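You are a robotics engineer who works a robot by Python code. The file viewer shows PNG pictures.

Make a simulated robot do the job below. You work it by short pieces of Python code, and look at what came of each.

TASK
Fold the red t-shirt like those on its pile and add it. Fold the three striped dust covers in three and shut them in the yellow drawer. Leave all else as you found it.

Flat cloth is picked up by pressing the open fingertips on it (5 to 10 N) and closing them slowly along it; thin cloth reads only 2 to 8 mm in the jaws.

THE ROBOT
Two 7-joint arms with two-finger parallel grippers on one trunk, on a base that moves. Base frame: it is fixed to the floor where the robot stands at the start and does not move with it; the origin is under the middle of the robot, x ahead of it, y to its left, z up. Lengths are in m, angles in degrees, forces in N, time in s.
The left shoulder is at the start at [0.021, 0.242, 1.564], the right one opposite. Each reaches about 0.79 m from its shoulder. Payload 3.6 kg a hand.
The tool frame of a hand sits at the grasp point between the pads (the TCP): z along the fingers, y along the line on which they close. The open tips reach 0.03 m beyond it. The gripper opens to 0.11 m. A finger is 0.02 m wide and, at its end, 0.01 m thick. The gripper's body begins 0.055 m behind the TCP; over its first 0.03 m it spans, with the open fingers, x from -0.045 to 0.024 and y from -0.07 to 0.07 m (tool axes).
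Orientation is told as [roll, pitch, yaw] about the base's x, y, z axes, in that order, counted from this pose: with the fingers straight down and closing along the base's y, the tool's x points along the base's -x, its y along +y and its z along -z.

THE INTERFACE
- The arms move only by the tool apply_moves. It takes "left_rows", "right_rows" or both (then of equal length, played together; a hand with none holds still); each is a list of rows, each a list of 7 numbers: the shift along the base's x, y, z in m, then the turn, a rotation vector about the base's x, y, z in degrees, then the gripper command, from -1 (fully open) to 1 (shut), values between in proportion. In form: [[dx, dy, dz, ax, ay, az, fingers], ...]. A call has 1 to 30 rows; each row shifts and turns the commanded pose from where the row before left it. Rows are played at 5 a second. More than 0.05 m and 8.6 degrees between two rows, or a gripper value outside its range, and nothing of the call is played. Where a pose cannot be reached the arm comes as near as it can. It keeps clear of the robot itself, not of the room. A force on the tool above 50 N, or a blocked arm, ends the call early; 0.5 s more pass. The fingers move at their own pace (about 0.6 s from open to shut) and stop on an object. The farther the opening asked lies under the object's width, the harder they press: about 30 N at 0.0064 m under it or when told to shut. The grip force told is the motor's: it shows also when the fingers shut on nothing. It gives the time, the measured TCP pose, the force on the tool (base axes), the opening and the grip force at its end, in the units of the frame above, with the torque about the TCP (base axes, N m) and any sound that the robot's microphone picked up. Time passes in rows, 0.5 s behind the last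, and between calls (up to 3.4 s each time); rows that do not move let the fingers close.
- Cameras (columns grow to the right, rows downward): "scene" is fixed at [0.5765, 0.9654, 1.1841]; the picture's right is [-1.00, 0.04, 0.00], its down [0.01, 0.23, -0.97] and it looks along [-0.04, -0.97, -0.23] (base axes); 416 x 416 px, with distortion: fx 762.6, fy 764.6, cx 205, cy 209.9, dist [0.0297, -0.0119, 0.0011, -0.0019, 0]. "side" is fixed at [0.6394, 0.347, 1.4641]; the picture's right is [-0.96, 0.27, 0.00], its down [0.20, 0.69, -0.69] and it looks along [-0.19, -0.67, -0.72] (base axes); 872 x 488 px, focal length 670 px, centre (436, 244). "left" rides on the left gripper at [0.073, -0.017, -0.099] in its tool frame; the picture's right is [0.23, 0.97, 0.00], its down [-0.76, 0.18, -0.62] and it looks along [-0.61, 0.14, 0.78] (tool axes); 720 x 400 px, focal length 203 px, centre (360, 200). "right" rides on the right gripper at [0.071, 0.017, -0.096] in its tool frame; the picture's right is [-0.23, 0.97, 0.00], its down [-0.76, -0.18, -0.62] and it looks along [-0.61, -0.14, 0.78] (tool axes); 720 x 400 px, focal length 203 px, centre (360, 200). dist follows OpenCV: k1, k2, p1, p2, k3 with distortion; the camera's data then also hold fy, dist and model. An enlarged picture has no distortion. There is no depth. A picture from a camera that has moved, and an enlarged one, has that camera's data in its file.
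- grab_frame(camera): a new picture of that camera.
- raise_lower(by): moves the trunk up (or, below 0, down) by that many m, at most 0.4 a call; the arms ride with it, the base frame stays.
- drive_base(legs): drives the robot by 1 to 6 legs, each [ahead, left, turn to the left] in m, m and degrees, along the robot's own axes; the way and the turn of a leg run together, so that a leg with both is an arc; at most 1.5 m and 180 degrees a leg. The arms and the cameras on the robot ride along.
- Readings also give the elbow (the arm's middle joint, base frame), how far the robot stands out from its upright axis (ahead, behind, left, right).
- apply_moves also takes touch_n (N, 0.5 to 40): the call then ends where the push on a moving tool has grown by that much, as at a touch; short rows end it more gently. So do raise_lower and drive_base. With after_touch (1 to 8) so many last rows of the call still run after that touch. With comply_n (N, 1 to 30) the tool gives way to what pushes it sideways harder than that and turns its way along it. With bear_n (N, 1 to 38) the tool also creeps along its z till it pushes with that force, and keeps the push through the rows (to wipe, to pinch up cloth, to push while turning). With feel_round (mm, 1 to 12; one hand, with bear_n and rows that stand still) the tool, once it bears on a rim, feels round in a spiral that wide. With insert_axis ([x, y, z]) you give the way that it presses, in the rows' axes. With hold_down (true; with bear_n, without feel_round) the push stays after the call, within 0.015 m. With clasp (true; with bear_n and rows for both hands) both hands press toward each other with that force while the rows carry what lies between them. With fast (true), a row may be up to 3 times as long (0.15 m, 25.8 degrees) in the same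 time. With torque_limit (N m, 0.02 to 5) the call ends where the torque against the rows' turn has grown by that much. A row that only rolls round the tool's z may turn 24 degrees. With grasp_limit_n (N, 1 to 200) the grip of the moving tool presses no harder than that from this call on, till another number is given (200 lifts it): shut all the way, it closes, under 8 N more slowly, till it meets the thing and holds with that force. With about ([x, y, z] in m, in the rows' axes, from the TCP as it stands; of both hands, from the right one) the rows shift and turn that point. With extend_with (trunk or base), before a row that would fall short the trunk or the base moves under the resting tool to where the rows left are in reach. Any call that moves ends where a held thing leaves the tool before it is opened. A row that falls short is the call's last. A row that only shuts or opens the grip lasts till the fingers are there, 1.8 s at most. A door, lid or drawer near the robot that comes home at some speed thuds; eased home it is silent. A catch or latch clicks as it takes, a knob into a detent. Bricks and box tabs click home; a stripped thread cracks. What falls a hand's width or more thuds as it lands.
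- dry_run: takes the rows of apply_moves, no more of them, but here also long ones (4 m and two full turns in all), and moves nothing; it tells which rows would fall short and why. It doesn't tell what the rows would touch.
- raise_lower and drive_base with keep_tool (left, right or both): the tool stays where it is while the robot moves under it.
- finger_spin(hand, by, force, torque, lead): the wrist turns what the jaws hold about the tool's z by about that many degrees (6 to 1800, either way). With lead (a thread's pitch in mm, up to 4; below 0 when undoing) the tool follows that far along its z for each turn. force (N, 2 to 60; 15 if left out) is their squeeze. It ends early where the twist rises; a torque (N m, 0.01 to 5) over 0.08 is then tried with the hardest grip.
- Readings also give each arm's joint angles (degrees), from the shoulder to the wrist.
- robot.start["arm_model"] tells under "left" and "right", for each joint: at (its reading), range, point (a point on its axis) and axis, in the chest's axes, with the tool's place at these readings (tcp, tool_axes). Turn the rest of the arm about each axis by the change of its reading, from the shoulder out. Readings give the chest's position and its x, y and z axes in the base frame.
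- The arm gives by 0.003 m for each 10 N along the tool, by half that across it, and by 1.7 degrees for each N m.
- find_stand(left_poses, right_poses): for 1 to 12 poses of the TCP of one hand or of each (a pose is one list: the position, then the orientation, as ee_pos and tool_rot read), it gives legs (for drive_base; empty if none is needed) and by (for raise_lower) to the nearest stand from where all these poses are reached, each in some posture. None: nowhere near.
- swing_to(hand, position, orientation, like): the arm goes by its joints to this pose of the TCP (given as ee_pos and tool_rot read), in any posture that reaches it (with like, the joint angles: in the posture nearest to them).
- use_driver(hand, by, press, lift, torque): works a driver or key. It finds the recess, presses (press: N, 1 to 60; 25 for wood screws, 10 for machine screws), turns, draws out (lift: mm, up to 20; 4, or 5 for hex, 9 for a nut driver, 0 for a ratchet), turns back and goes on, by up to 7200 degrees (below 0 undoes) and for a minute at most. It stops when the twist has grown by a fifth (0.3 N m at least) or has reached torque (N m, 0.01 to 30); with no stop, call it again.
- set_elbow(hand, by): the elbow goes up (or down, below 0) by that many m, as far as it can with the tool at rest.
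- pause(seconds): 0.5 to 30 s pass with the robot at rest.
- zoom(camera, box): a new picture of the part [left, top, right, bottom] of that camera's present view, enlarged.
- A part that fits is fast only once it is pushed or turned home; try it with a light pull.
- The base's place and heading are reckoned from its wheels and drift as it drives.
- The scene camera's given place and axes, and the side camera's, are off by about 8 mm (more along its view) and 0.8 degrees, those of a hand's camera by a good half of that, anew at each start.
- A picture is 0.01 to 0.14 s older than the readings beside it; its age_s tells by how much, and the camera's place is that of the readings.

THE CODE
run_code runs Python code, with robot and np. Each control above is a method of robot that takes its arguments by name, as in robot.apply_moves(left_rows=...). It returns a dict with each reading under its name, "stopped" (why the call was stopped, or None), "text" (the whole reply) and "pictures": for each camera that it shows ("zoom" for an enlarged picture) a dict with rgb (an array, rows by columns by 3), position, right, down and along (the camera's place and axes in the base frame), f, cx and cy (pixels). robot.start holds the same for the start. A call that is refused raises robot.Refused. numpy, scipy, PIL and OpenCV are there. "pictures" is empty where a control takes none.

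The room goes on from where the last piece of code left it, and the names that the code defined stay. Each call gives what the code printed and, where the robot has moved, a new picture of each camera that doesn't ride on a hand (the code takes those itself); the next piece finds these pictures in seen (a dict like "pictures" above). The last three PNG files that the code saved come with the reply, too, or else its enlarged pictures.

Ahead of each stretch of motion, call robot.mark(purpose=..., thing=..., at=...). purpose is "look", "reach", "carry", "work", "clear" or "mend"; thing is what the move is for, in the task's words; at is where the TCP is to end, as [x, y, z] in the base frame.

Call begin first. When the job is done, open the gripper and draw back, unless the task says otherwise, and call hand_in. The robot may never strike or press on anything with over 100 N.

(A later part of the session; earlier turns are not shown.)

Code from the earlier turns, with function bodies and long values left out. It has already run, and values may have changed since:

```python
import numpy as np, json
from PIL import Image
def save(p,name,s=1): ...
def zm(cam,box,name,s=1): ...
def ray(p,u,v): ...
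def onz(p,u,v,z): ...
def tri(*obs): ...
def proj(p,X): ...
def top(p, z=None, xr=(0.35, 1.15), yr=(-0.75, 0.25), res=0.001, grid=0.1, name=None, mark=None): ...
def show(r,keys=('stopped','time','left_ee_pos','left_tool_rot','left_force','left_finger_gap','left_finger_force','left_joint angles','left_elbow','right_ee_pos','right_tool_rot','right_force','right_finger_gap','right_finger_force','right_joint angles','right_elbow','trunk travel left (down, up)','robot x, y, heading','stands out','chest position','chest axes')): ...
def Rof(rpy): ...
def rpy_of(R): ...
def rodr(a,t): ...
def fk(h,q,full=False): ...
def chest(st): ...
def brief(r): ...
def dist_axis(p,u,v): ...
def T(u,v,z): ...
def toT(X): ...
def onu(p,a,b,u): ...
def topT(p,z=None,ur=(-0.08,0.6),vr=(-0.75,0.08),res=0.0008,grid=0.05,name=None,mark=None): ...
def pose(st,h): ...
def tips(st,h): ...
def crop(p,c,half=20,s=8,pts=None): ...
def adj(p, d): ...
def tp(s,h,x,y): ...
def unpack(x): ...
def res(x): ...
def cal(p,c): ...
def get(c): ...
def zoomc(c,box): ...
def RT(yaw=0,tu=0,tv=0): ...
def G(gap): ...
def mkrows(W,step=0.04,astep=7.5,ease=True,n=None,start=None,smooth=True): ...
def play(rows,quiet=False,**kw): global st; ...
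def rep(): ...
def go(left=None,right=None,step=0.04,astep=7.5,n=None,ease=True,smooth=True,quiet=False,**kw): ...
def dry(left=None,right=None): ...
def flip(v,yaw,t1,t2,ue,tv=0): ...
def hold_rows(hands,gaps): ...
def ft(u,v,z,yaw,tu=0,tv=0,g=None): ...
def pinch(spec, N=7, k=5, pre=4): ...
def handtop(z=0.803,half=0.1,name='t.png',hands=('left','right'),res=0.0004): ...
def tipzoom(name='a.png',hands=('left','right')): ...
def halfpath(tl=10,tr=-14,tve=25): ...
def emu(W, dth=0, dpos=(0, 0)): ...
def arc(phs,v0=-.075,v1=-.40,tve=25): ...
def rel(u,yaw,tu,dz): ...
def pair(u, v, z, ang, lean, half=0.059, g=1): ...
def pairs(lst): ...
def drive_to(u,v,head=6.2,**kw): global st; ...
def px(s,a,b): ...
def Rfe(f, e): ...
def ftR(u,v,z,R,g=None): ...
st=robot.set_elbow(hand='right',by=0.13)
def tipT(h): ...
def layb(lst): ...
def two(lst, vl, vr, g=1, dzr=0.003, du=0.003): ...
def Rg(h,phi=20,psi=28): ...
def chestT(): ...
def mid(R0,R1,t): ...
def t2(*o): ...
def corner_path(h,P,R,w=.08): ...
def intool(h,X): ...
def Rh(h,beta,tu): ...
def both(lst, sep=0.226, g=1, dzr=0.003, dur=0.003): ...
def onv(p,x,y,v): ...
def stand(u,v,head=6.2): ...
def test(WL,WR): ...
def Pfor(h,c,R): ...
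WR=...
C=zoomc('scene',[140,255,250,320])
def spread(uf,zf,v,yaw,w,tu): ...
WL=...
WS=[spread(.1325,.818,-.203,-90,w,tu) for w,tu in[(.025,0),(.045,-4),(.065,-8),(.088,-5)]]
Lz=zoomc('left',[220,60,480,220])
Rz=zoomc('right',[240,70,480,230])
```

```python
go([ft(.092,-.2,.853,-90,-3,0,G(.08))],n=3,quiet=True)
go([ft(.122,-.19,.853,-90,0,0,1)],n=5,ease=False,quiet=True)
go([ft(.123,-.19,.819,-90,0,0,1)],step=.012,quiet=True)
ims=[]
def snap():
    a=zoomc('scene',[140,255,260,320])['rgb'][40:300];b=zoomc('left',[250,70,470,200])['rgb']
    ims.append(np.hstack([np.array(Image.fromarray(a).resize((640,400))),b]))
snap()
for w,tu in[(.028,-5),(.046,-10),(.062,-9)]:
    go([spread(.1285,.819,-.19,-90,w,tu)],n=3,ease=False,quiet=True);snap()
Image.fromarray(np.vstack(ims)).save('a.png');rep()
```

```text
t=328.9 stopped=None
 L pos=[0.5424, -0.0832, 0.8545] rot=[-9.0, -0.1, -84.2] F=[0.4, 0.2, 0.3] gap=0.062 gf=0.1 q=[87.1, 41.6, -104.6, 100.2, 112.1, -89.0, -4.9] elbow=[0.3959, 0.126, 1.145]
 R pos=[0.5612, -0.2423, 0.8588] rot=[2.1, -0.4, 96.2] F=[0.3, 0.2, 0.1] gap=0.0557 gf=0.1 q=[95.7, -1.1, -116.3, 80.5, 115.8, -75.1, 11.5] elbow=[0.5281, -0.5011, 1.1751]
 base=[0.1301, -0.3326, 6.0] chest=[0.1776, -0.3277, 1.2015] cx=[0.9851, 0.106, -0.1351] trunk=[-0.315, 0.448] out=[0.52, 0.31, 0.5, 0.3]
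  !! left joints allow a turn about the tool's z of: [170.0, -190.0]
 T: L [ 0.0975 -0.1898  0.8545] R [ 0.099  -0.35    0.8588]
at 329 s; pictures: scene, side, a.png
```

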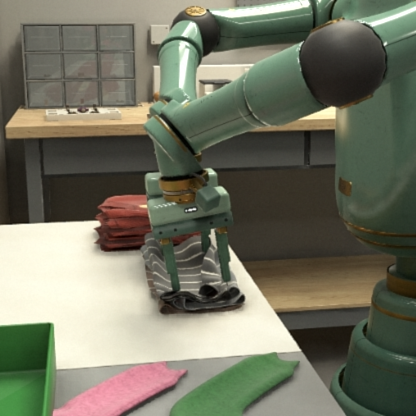

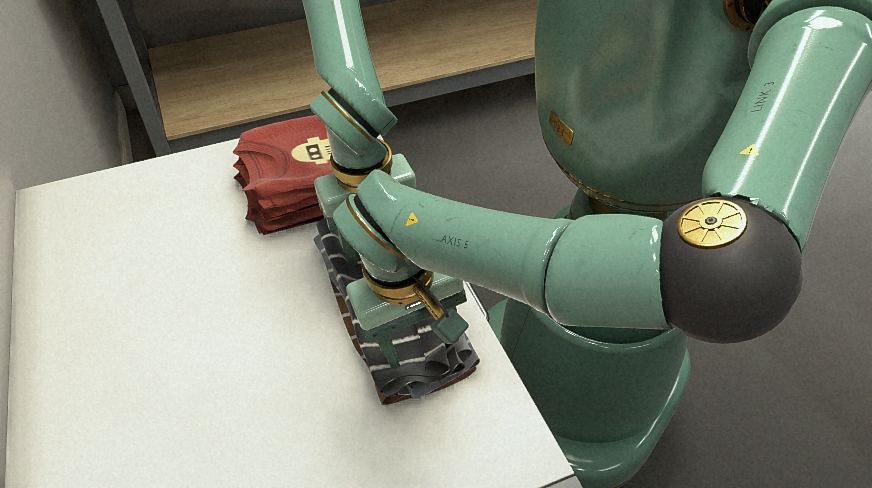

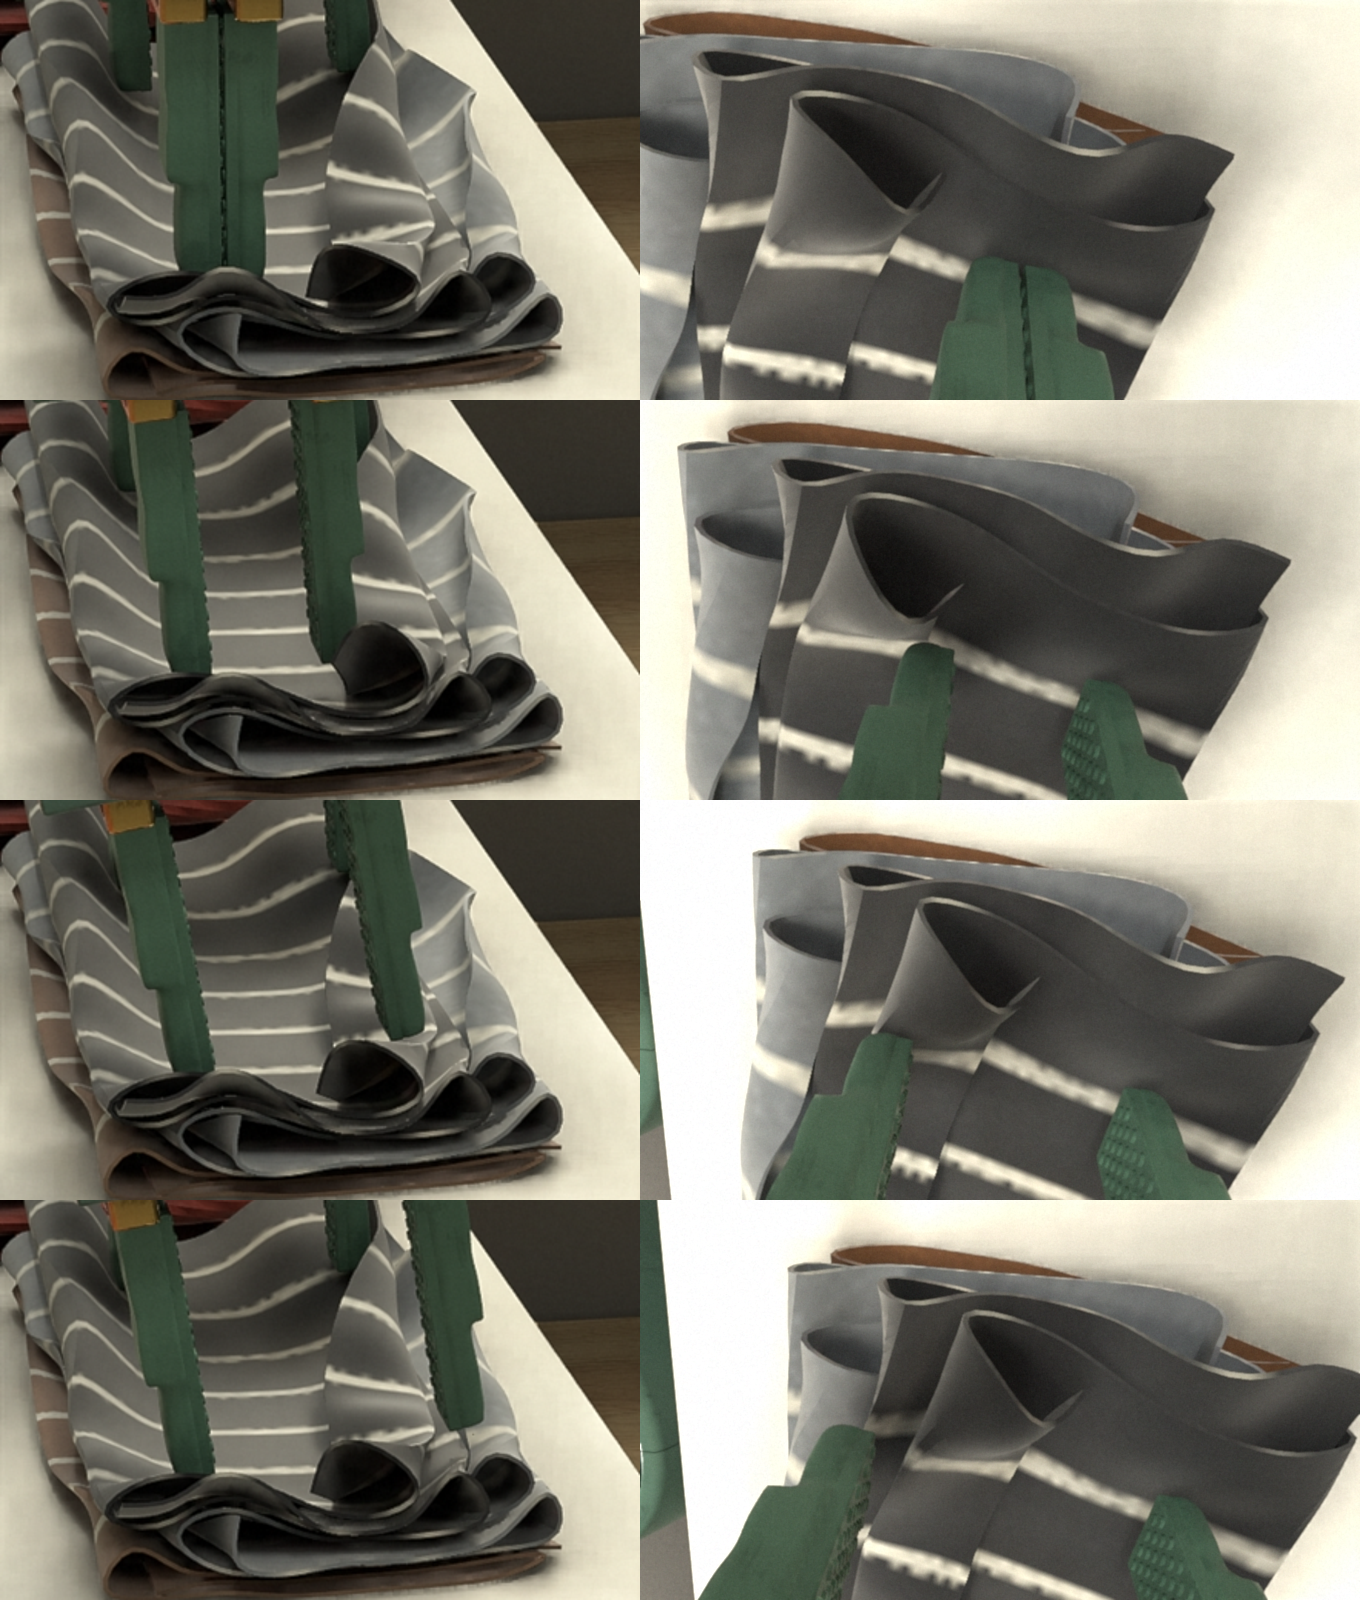

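```python
go([ft(.1,-.193,.85,-90,-3,0,G(.055))],n=3,quiet=True)
go([ft(.122,-.195,.85,-90,0,0,1)],n=4,ease=False,quiet=True)
go([ft(.123,-.195,.811,-90,0,0,1)],step=.012,quiet=False)
ims=[];snap()
go([spread(.1285,.811,-.195,-90,.028,-1)],n=3,ease=False,quiet=True);snap()
go([spread(.1285,.811,-.195,-90,.046,-4)],n=3,ease=False,quiet=True);snap()
Image.fromarray(np.vstack(ims)).save('a.png');rep()
```

```text
t=332.9 stopped=None
 L pos=[0.5679, -0.0857, 0.8402] rot=[0.2, 0.2, -83.8] F=[0.3, 0.5, 0.3] gap=0.0 gf=23.5 q=[84.5, 40.9, -103.5, 100.2, 99.3, -83.5, -2.8] elbow=[0.396, 0.123, 1.1339]
 R pos=[0.5612, -0.2421, 0.8588] rot=[2.0, -0.4, 96.2] F=[0.2, 0.3, 0.0] gap=0.0557 gf=0.0 q=[95.7, -1.1, -116.3, 80.5, 115.8, -75.1, 11.5] elbow=[0.528, -0.5011, 1.175]
 base=[0.1301, -0.3326, 6.0] chest=[0.1776, -0.3275, 1.2015] cx=[0.9851, 0.106, -0.1351] trunk=[-0.315, 0.448] out=[0.52, 0.31, 0.5, 0.3]
  !! left joints allow a turn about the tool's z of: [170.0, -180.0]
 T: L [ 0.1225 -0.1951  0.8402] R [ 0.099  -0.3498  0.8588]
t=335.1 stopped=None
 L pos=[0.547, -0.087, 0.8435] rot=[-4.0, -0.1, -83.5] F=[0.2, 0.2, 0.6] gap=0.046 gf=0.0 q=[85.9, 41.7, -105.2, 102.2, 104.0, -84.7, -2.2] elbow=[0.394, 0.127, 1.1399]
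 R pos=[0.5611, -0.2421, 0.8588] rot=[2.0, -0.4, 96.2] F=[0.1, 0.1, 0.1] gap=0.0557 gf=0.0 q=[95.7, -1.1, -116.3, 80.5, 115.7, -75.0, 11.5] elbow=[0.5279, -0.4999, 1.175]
 base=[0.1301, -0.3326, 6.0] chest=[0.1775, -0.3275, 1.2018] cx=[0.9852, 0.106, -0.1349] trunk=[-0.315, 0.448] out=[0.51, 0.31, 0.5, 0.3]
  !! left joints allow a turn about the tool's z of: [170.0, -180.0]
 T: L [ 0.1016 -0.1941  0.8435] R [ 0.0989 -0.3498  0.8588]
at 335 s; pictures: scene, side, a.png
```

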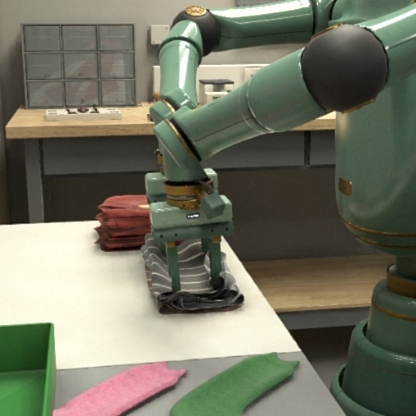

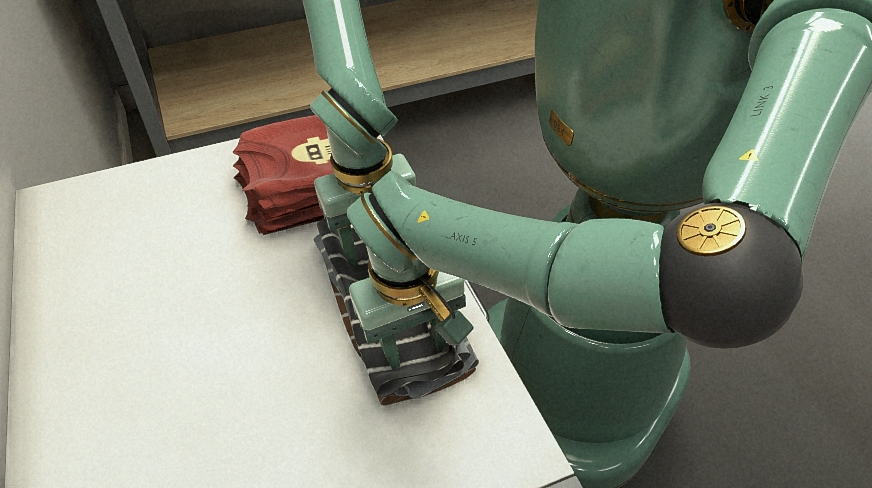

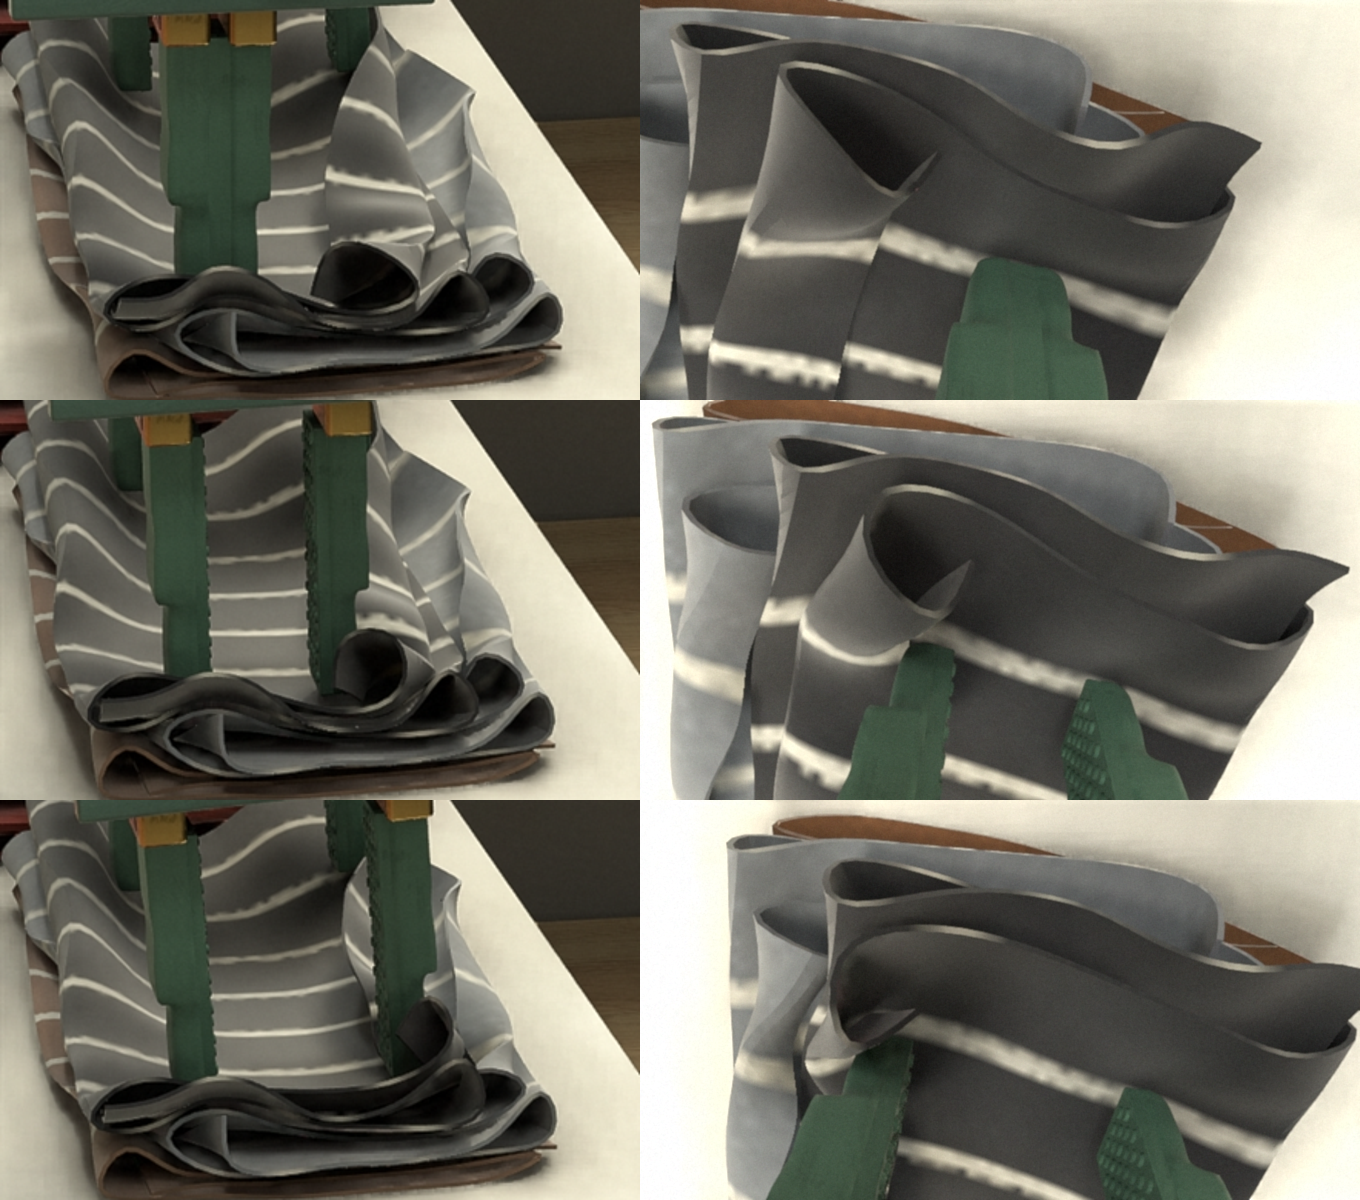

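```python
ims=[]
go([spread(.1285,.810,-.195,-90,.06,-5)],n=2,ease=False,quiet=True);snap()
go([spread(.1285,.810,-.195,-90,.072,-4)],n=2,ease=False,quiet=True);snap()
a=zoomc('side',[380,280,520,420])['rgb']
Image.fromarray(np.vstack(ims)).save('a.png');rep()
save(zoomc('left',[200,70,400,220]),'b.png',1.4);save(zoomc('right',[300,60,520,260]),'c.png',1.4)
```

```text
t=336.6 stopped=None
 L pos=[0.5354, -0.0897, 0.8433] rot=[-4.0, 0.0, -83.4] F=[0.6, 0.5, 0.9] gap=0.0718 gf=0.0 q=[85.9, 42.6, -105.7, 104.9, 103.0, -84.7, 0.0] elbow=[0.3911, 0.1301, 1.14]
 R pos=[0.5612, -0.2421, 0.8587] rot=[2.1, -0.4, 96.2] F=[0.3, 0.2, 0.0] gap=0.0557 gf=0.1 q=[95.7, -1.1, -116.3, 80.5, 115.7, -75.0, 11.5] elbow=[0.5279, -0.4999, 1.175]
 base=[0.1301, -0.3326, 6.0] chest=[0.1775, -0.3275, 1.2017] cx=[0.9852, 0.106, -0.1349] trunk=[-0.315, 0.448] out=[0.5, 0.31, 0.5, 0.3]
  !! left joints allow a turn about the tool's z of: [170.0, -180.0]
 T: L [ 0.0898 -0.1955  0.8433] R [ 0.099  -0.3498  0.8587]
at 337 s; pictures: scene, side, a.png, b.png, c.png
```

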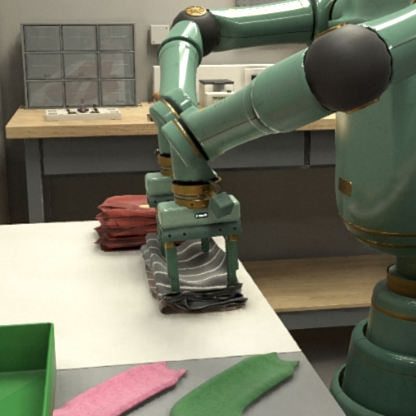

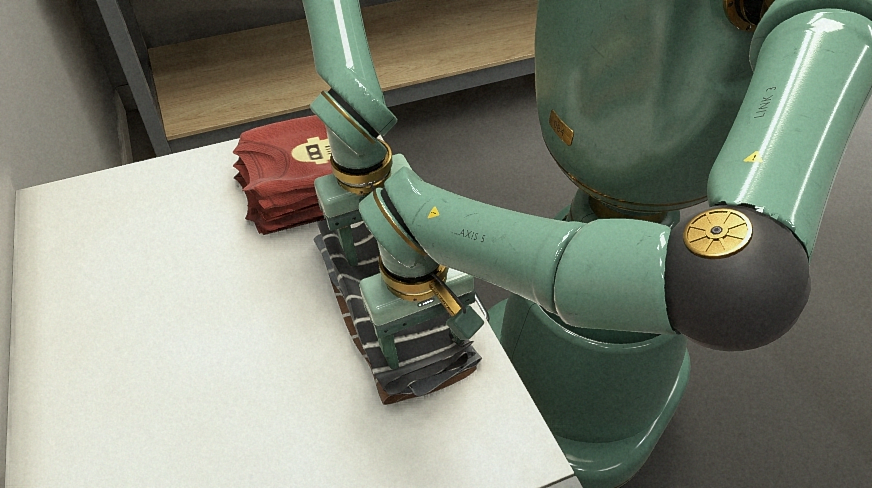

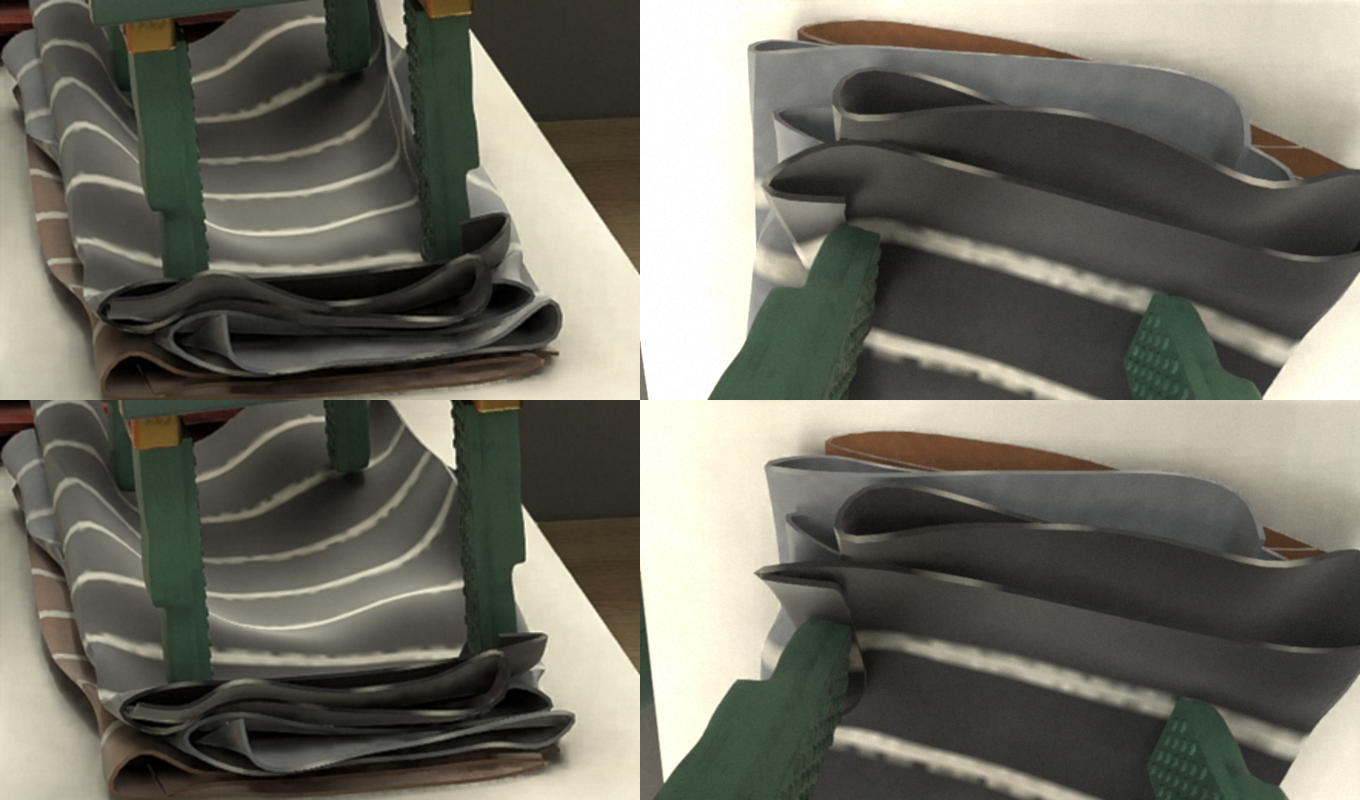

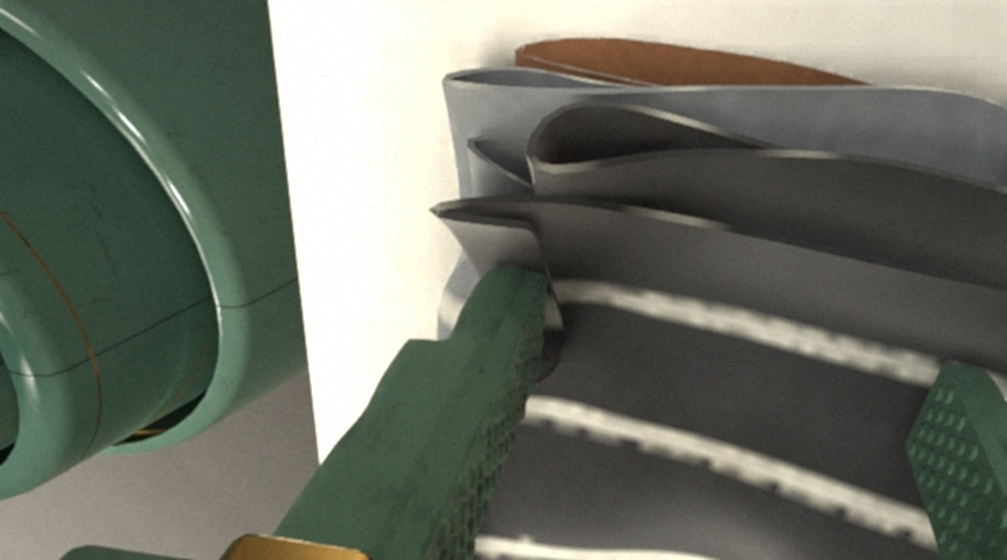

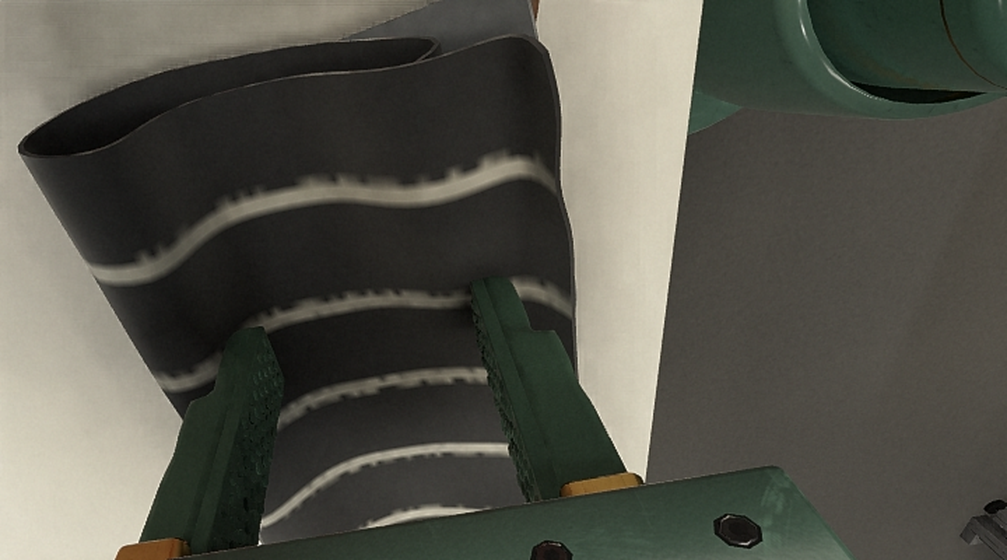

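```python
ims=[]
go([spread(.1285,.807,-.195,-90,.084,-3)],[ft(.092,-.35,.826,90,0,0,G(.068))],n=2,ease=False,quiet=True);snap()
go([spread(.1285,.806,-.195,-90,.096,-1.5)],[ft(.086,-.35,.821,90,2,0,G(.08))],n=2,ease=False,quiet=True);snap()
Image.fromarray(np.vstack(ims)).save('a.png');rep()
save(zoomc('left',[180,70,400,220]),'b.png',1.4);save(zoomc('right',[300,60,520,260]),'c.png',1.4)
```

```text
t=338.1 stopped=None
 L pos=[0.5219, -0.0908, 0.8374] rot=[-1.0, 0.0, -83.9] F=[1.0, -0.3, 3.2] gap=0.096 gf=0.6 q=[84.9, 44.4, -106.4, 109.9, 96.6, -83.1, 3.6] elbow=[0.3832, 0.1371, 1.136]
 R pos=[0.547, -0.2437, 0.8512] rot=[-2.1, 0.2, 96.2] F=[0.4, 0.0, -0.1] gap=0.0797 gf=0.1 q=[97.8, -2.2, -120.0, 86.2, 109.3, -70.8, 18.5] elbow=[0.5278, -0.4961, 1.1839]
 base=[0.1301, -0.3326, 6.0] chest=[0.1775, -0.3275, 1.2008] cx=[0.9851, 0.106, -0.1356] trunk=[-0.315, 0.448] out=[0.48, 0.31, 0.51, 0.3]
  !! left joints allow a turn about the tool's z of: [170.0, -170.0]
  !! right joints allow a turn about the tool's z of: [170.0, -190.0]
 T: L [ 0.0763 -0.1952  0.8374] R [ 0.0847 -0.3499  0.8512]
at 338 s; pictures: scene, side, a.png, b.png, c.png
```

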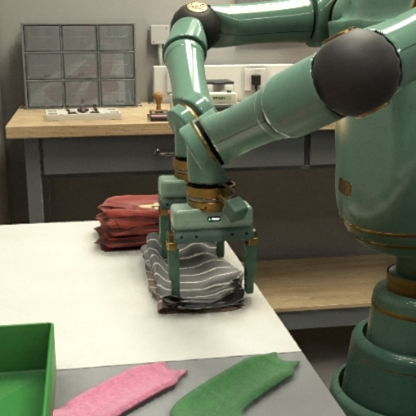

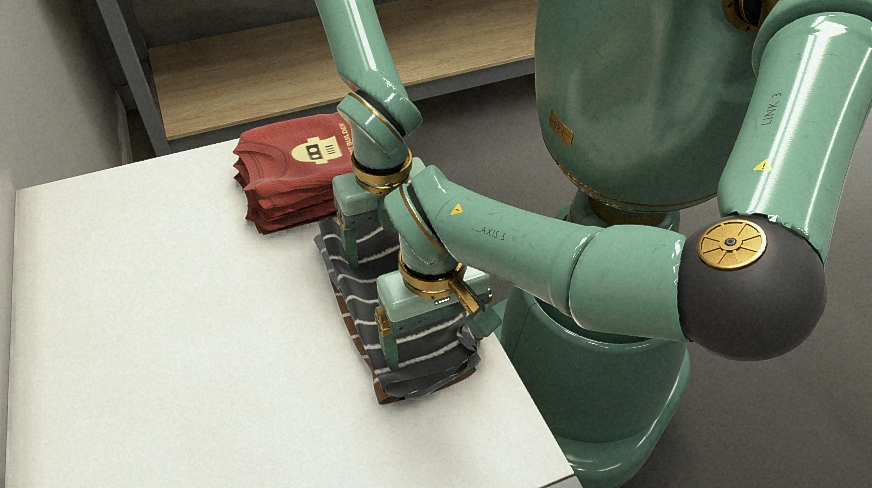

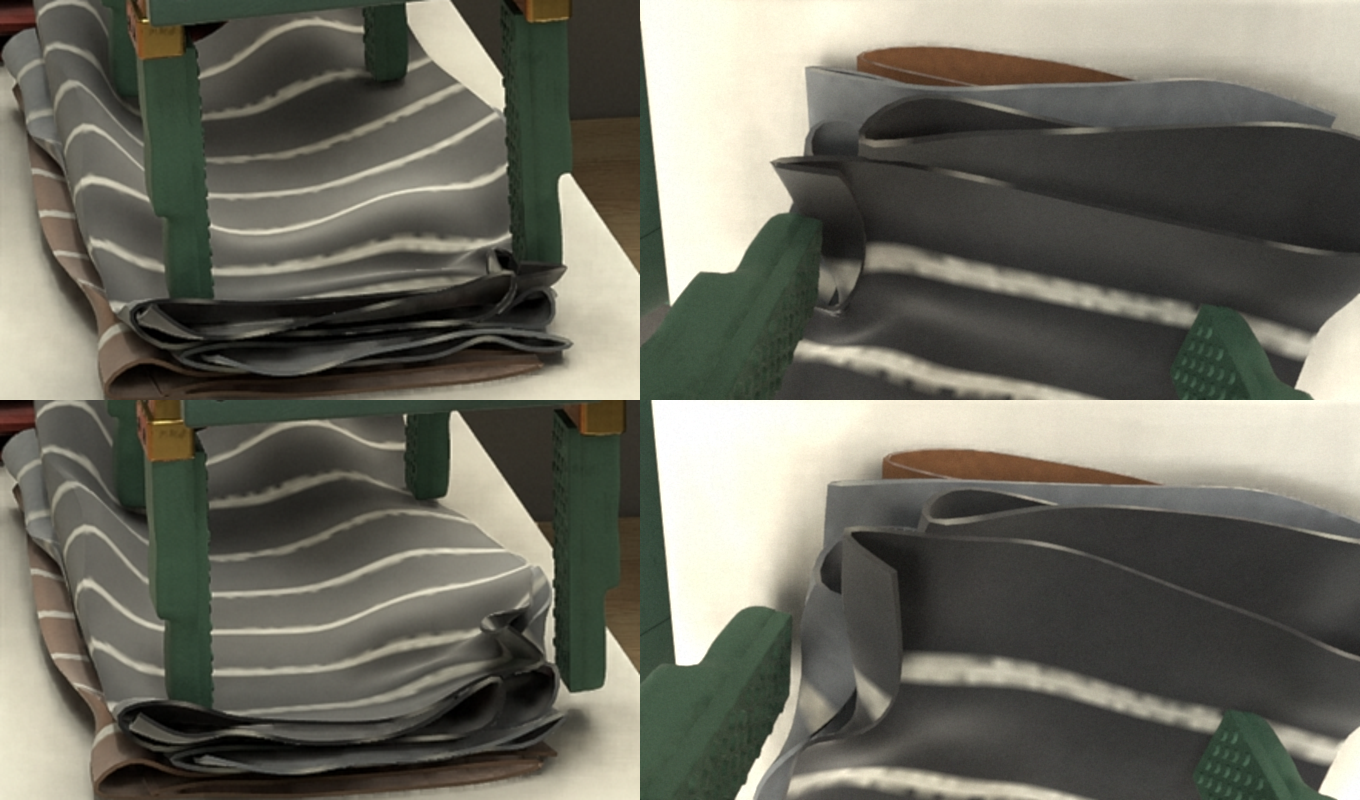

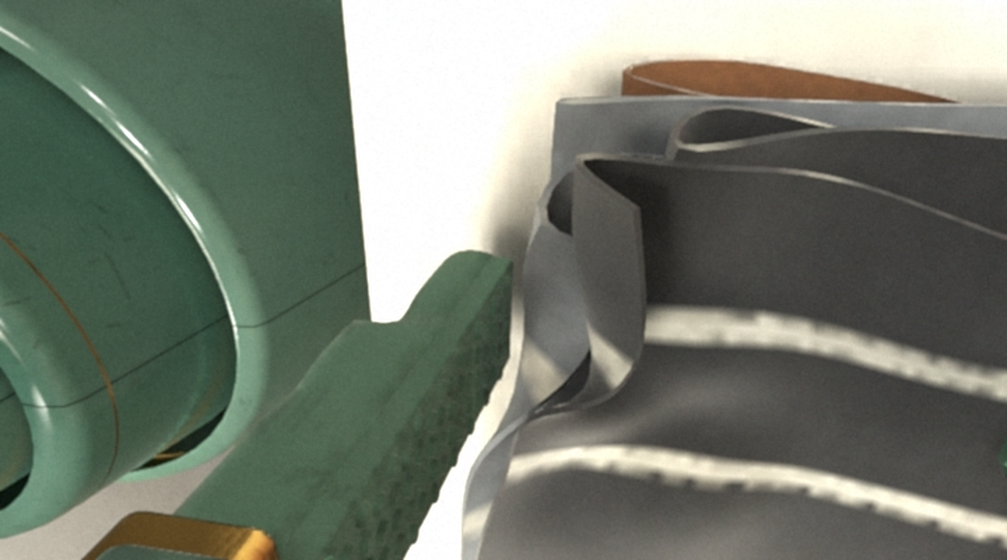

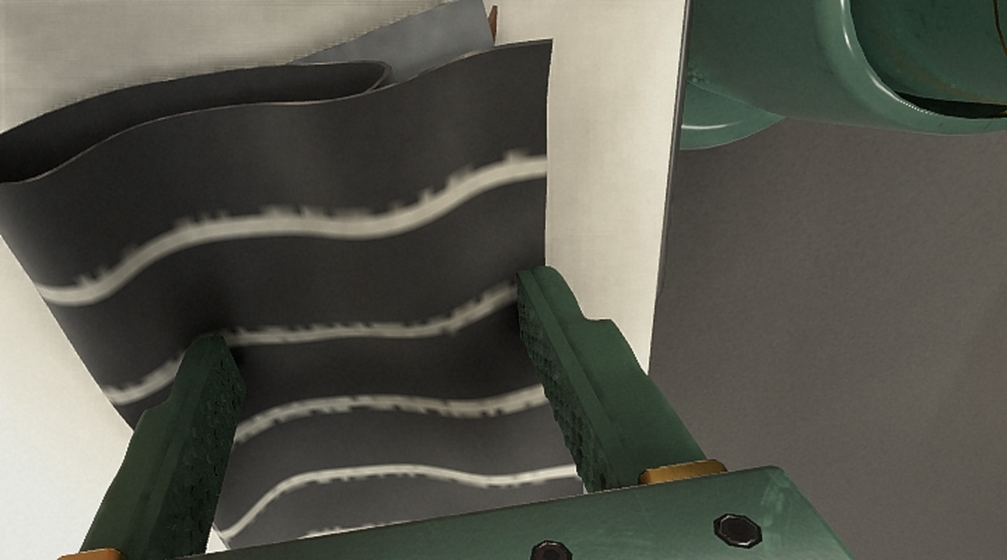

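```python
WL=[ft(.075,-.195,.85,-90,0,0,G(.098)),ft(.04,-.19,.92,-72,0,0,G(.07))];WR=[ft(.084,-.35,.86,90,2,0,G(.082)),ft(.03,-.37,.92,90,6,0,G(.06))]
robot.mark(purpose='clear',thing='dark-grey striped dust cover',at=[float(x) for x in WR[-1][0]])
go(WL,WR,step=.035)
L=get('left');R=get('right');C=zoomc('scene',[90,180,270,330]);S=zoomc('side',[280,170,540,430])
save(C,'b.png',1.8);save(S,'c.png',1.2)
Image.fromarray(np.vstack([L['rgb'],R['rgb']])).resize((1440,1600)).save('a.png')
```

```text
t=339.8 stopped=None
 L pos=[0.4853, -0.0898, 0.9485] rot=[-0.5, 0.0, -66.0] F=[0.2, 0.4, -0.1] gap=0.07 gf=0.0 q=[101.0, 51.7, -106.1, 127.0, 111.7, -93.1, 31.2] elbow=[0.3609, 0.1641, 1.202]
 R pos=[0.4919, -0.2705, 0.9498] rot=[-6.3, -0.2, 96.2] F=[0.4, -0.2, -0.3] gap=0.0598 gf=0.0 q=[114.4, 3.0, -116.2, 111.2, 111.2, -73.3, 35.9] elbow=[0.523, -0.524, 1.2762]
 base=[0.1301, -0.3326, 6.0] chest=[0.1775, -0.3275, 1.2007] cx=[0.9851, 0.106, -0.1357] trunk=[-0.315, 0.448] out=[0.44, 0.31, 0.54, 0.31]
  !! left joints allow a turn about the tool's z of: [210.0, -150.0]
  !! right joints allow a turn about the tool's z of: [180.0, -220.0]
 T: L [ 0.04   -0.1902  0.9485] R [ 0.027  -0.3706  0.9498]
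at 340 s; pictures: scene, side, b.png, c.png, a.png
```

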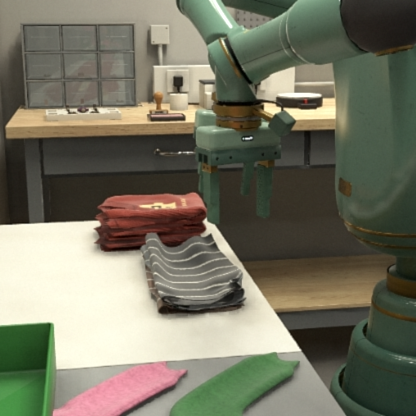

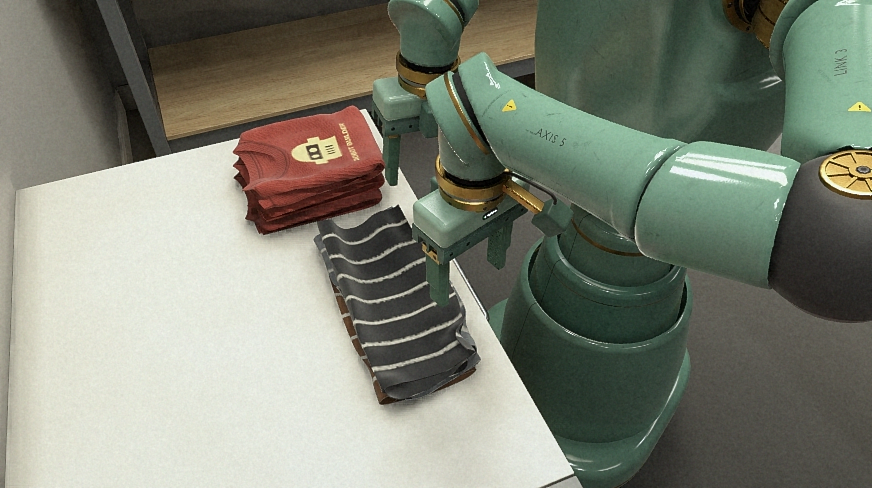

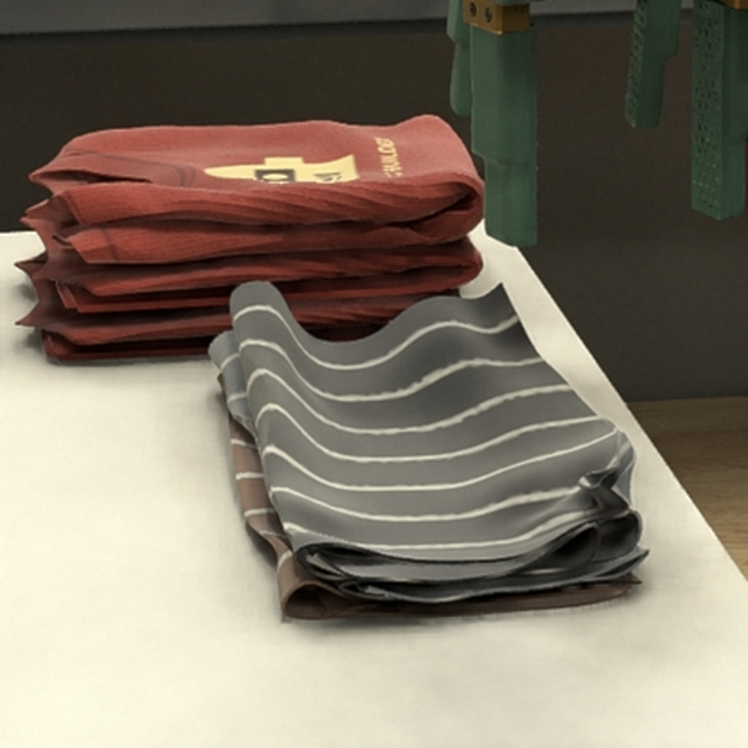

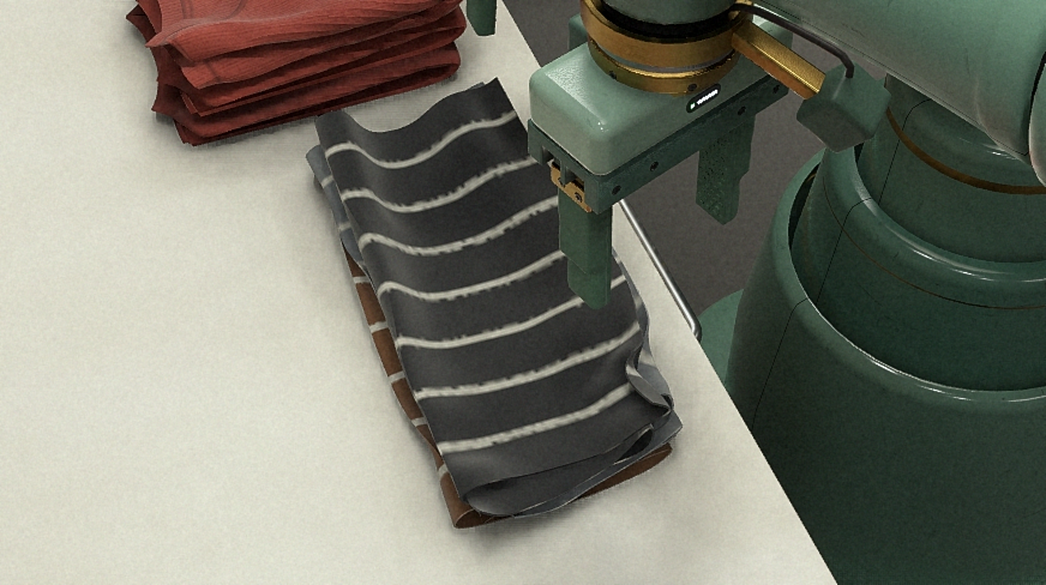

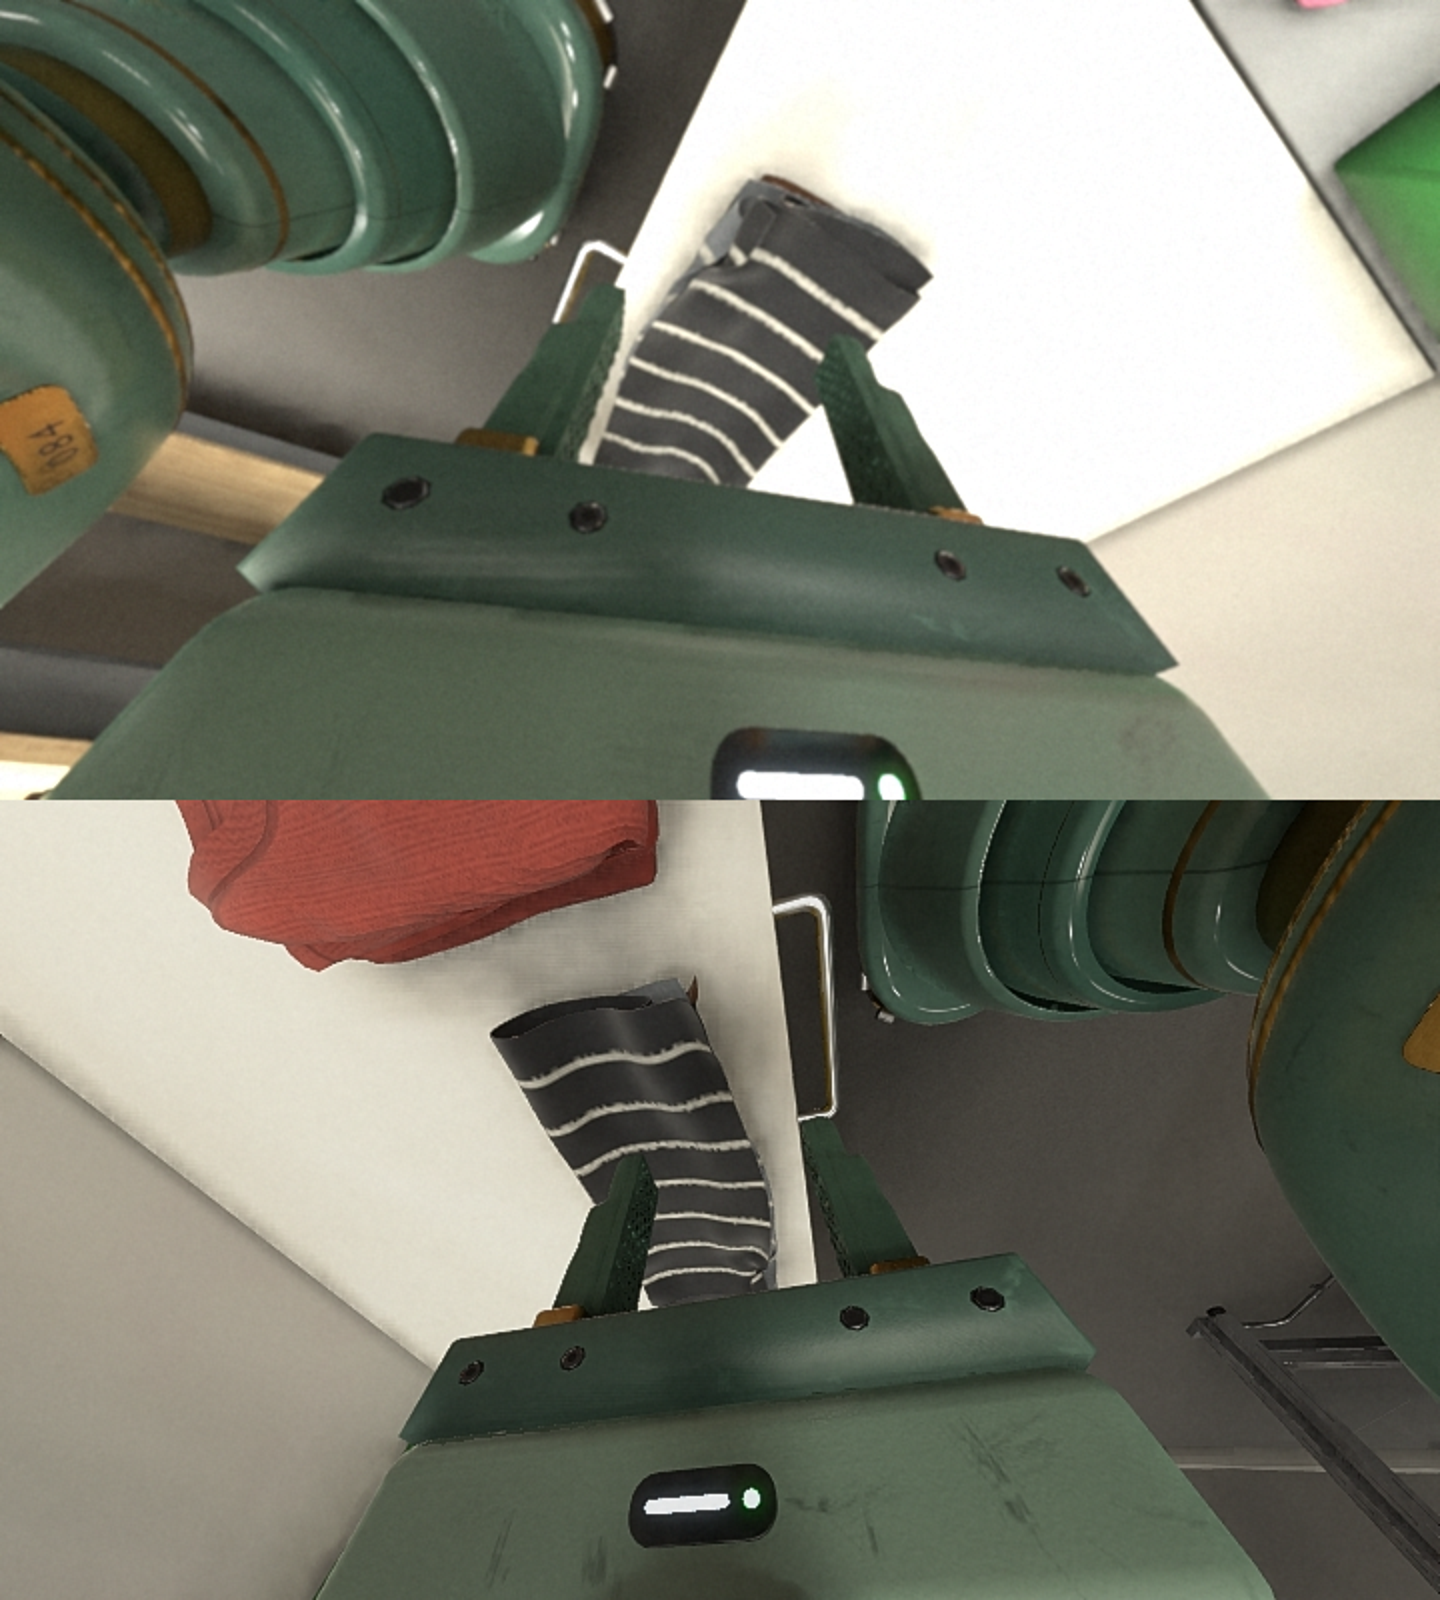

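```python
print('left bend',t2((L,591/2,245/2),(R,831/2,311/2)),t2((L,591/2,245/2),(R,831/2,311/2),(S,696/1.2,333/1.2)))
for z in(.72,.728,.736): print('right bend',toT(onz(R,822/2,103/2,z)).round(4),'left',toT(onz(R,831/2,311/2,z)).round(4))
print('pile top',[onv(C,x/1.8,y/1.8,v) for x,y,v in[(460,180,-.47),(350,190,-.47),(250,190,-.47),(430,117,-.62)]])
save(zoomc('right',[370,30,450,180]),'a.png',1.5)
print(st['trunk travel left (down, up)'],st['stands out'])
```

```text
left bend (array([-0.0299, -0.2756,  0.713 ]), [0.0032, 0.0032]) (array([-0.0307, -0.2757,  0.7145]), [0.0023, 0.0041, 0.0019])
right bend [-0.0288 -0.429   0.72  ] left [-0.0262 -0.2795  0.72  ]
right bend [-0.0282 -0.4296  0.728 ] left [-0.0256 -0.2838  0.728 ]
right bend [-0.0275 -0.4302  0.736 ] left [-0.0249 -0.288   0.736 ]
pile top [array([ 0.0521, -0.47  ,  0.8711]), array([ 0.0994, -0.47  ,  0.8686]), array([ 0.1419, -0.47  ,  0.8703]), array([ 0.0437, -0.62  ,  0.8665])]
[-0.315, 0.448] [0.44, 0.31, 0.54, 0.31]
at 340 s; pictures: a.png
```

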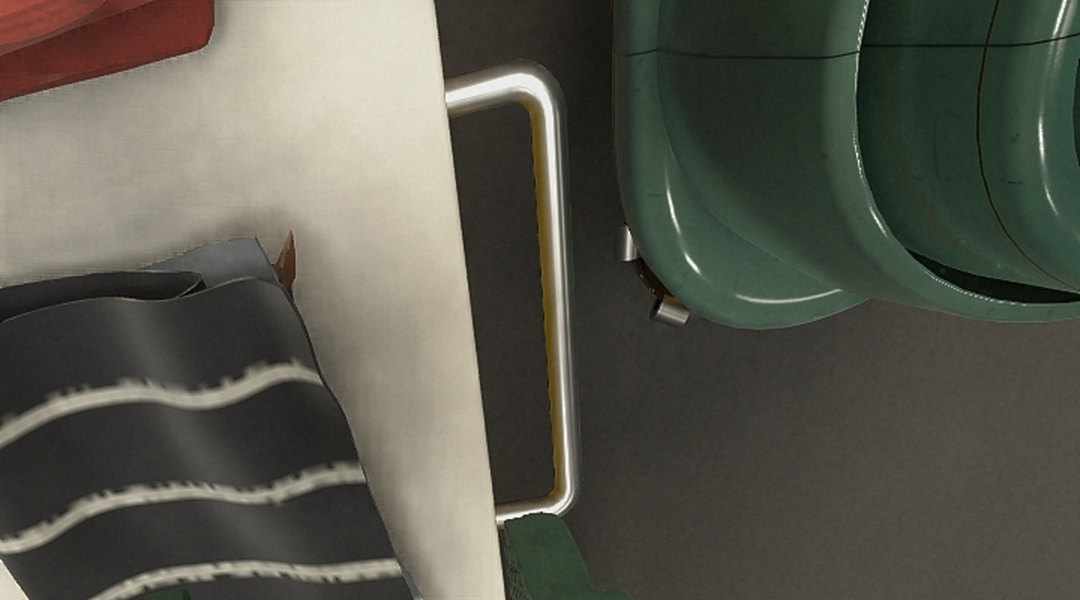

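```python
def hd(u,v=-.375,z=.717,tu=42,lean=30,g=None,back=0):
    R=RT(90,tu,lean);return (T(u,v,z)-(0.012+back)*R[:,2],R,g)
for sb in[(-.50,-.29),(-.52,-.28),(-.48,-.27)]:
    dth,dp=stand(*sb,6.2);print(sb)
    WR=[ft(-.13,-.37,.92,90,15,10),hd(-.028,back=.06),hd(-.028),hd(-.14),hd(-.25),hd(-.25,back=.06),ft(-.1,-.42,.9,40,10,5),ft(.105,-.40,.83,0,0,5),ft(.105,-.40,.80,0,0,5),ft(.1,-.40,.9,0,0,5),ft(-.10,-.45,.88,0,0,0),ft(-.10,-.45,.67,0,0,0),ft(-.1,-.45,.85,0,0,0)]
    WL=[ft(-.1,-.17,.92,-40,0,0)]*6+[ft(0,-.17,.92,-20,0,0),ft(.105,-.165,.83,0,0,-5),ft(.105,-.165,.80,0,0,-5),ft(.1,-.17,.9,0,0,-5),ft(-.10,-.23,.88,0,0,0),ft(-.10,-.23,.67,0,0,0),ft(-.1,-.23,.85,0,0,0)]
    # first row: where the hands are after the drive
    test(WL,WR)
```

```text
(-0.5, -0.29)
every row is in reach
(-0.52, -0.28)
every row is in reach
(-0.48, -0.27)
right hand would fall short: row 7 (row 7: joint 4 at its end (1 is at the shoulder); short by 0.156 m and 44.0 degrees; another posture of the arm reaches the last pose; with extend_with the robot looks for a place from which the rows are in reach)
at 340 s; pictures: scene, side
```

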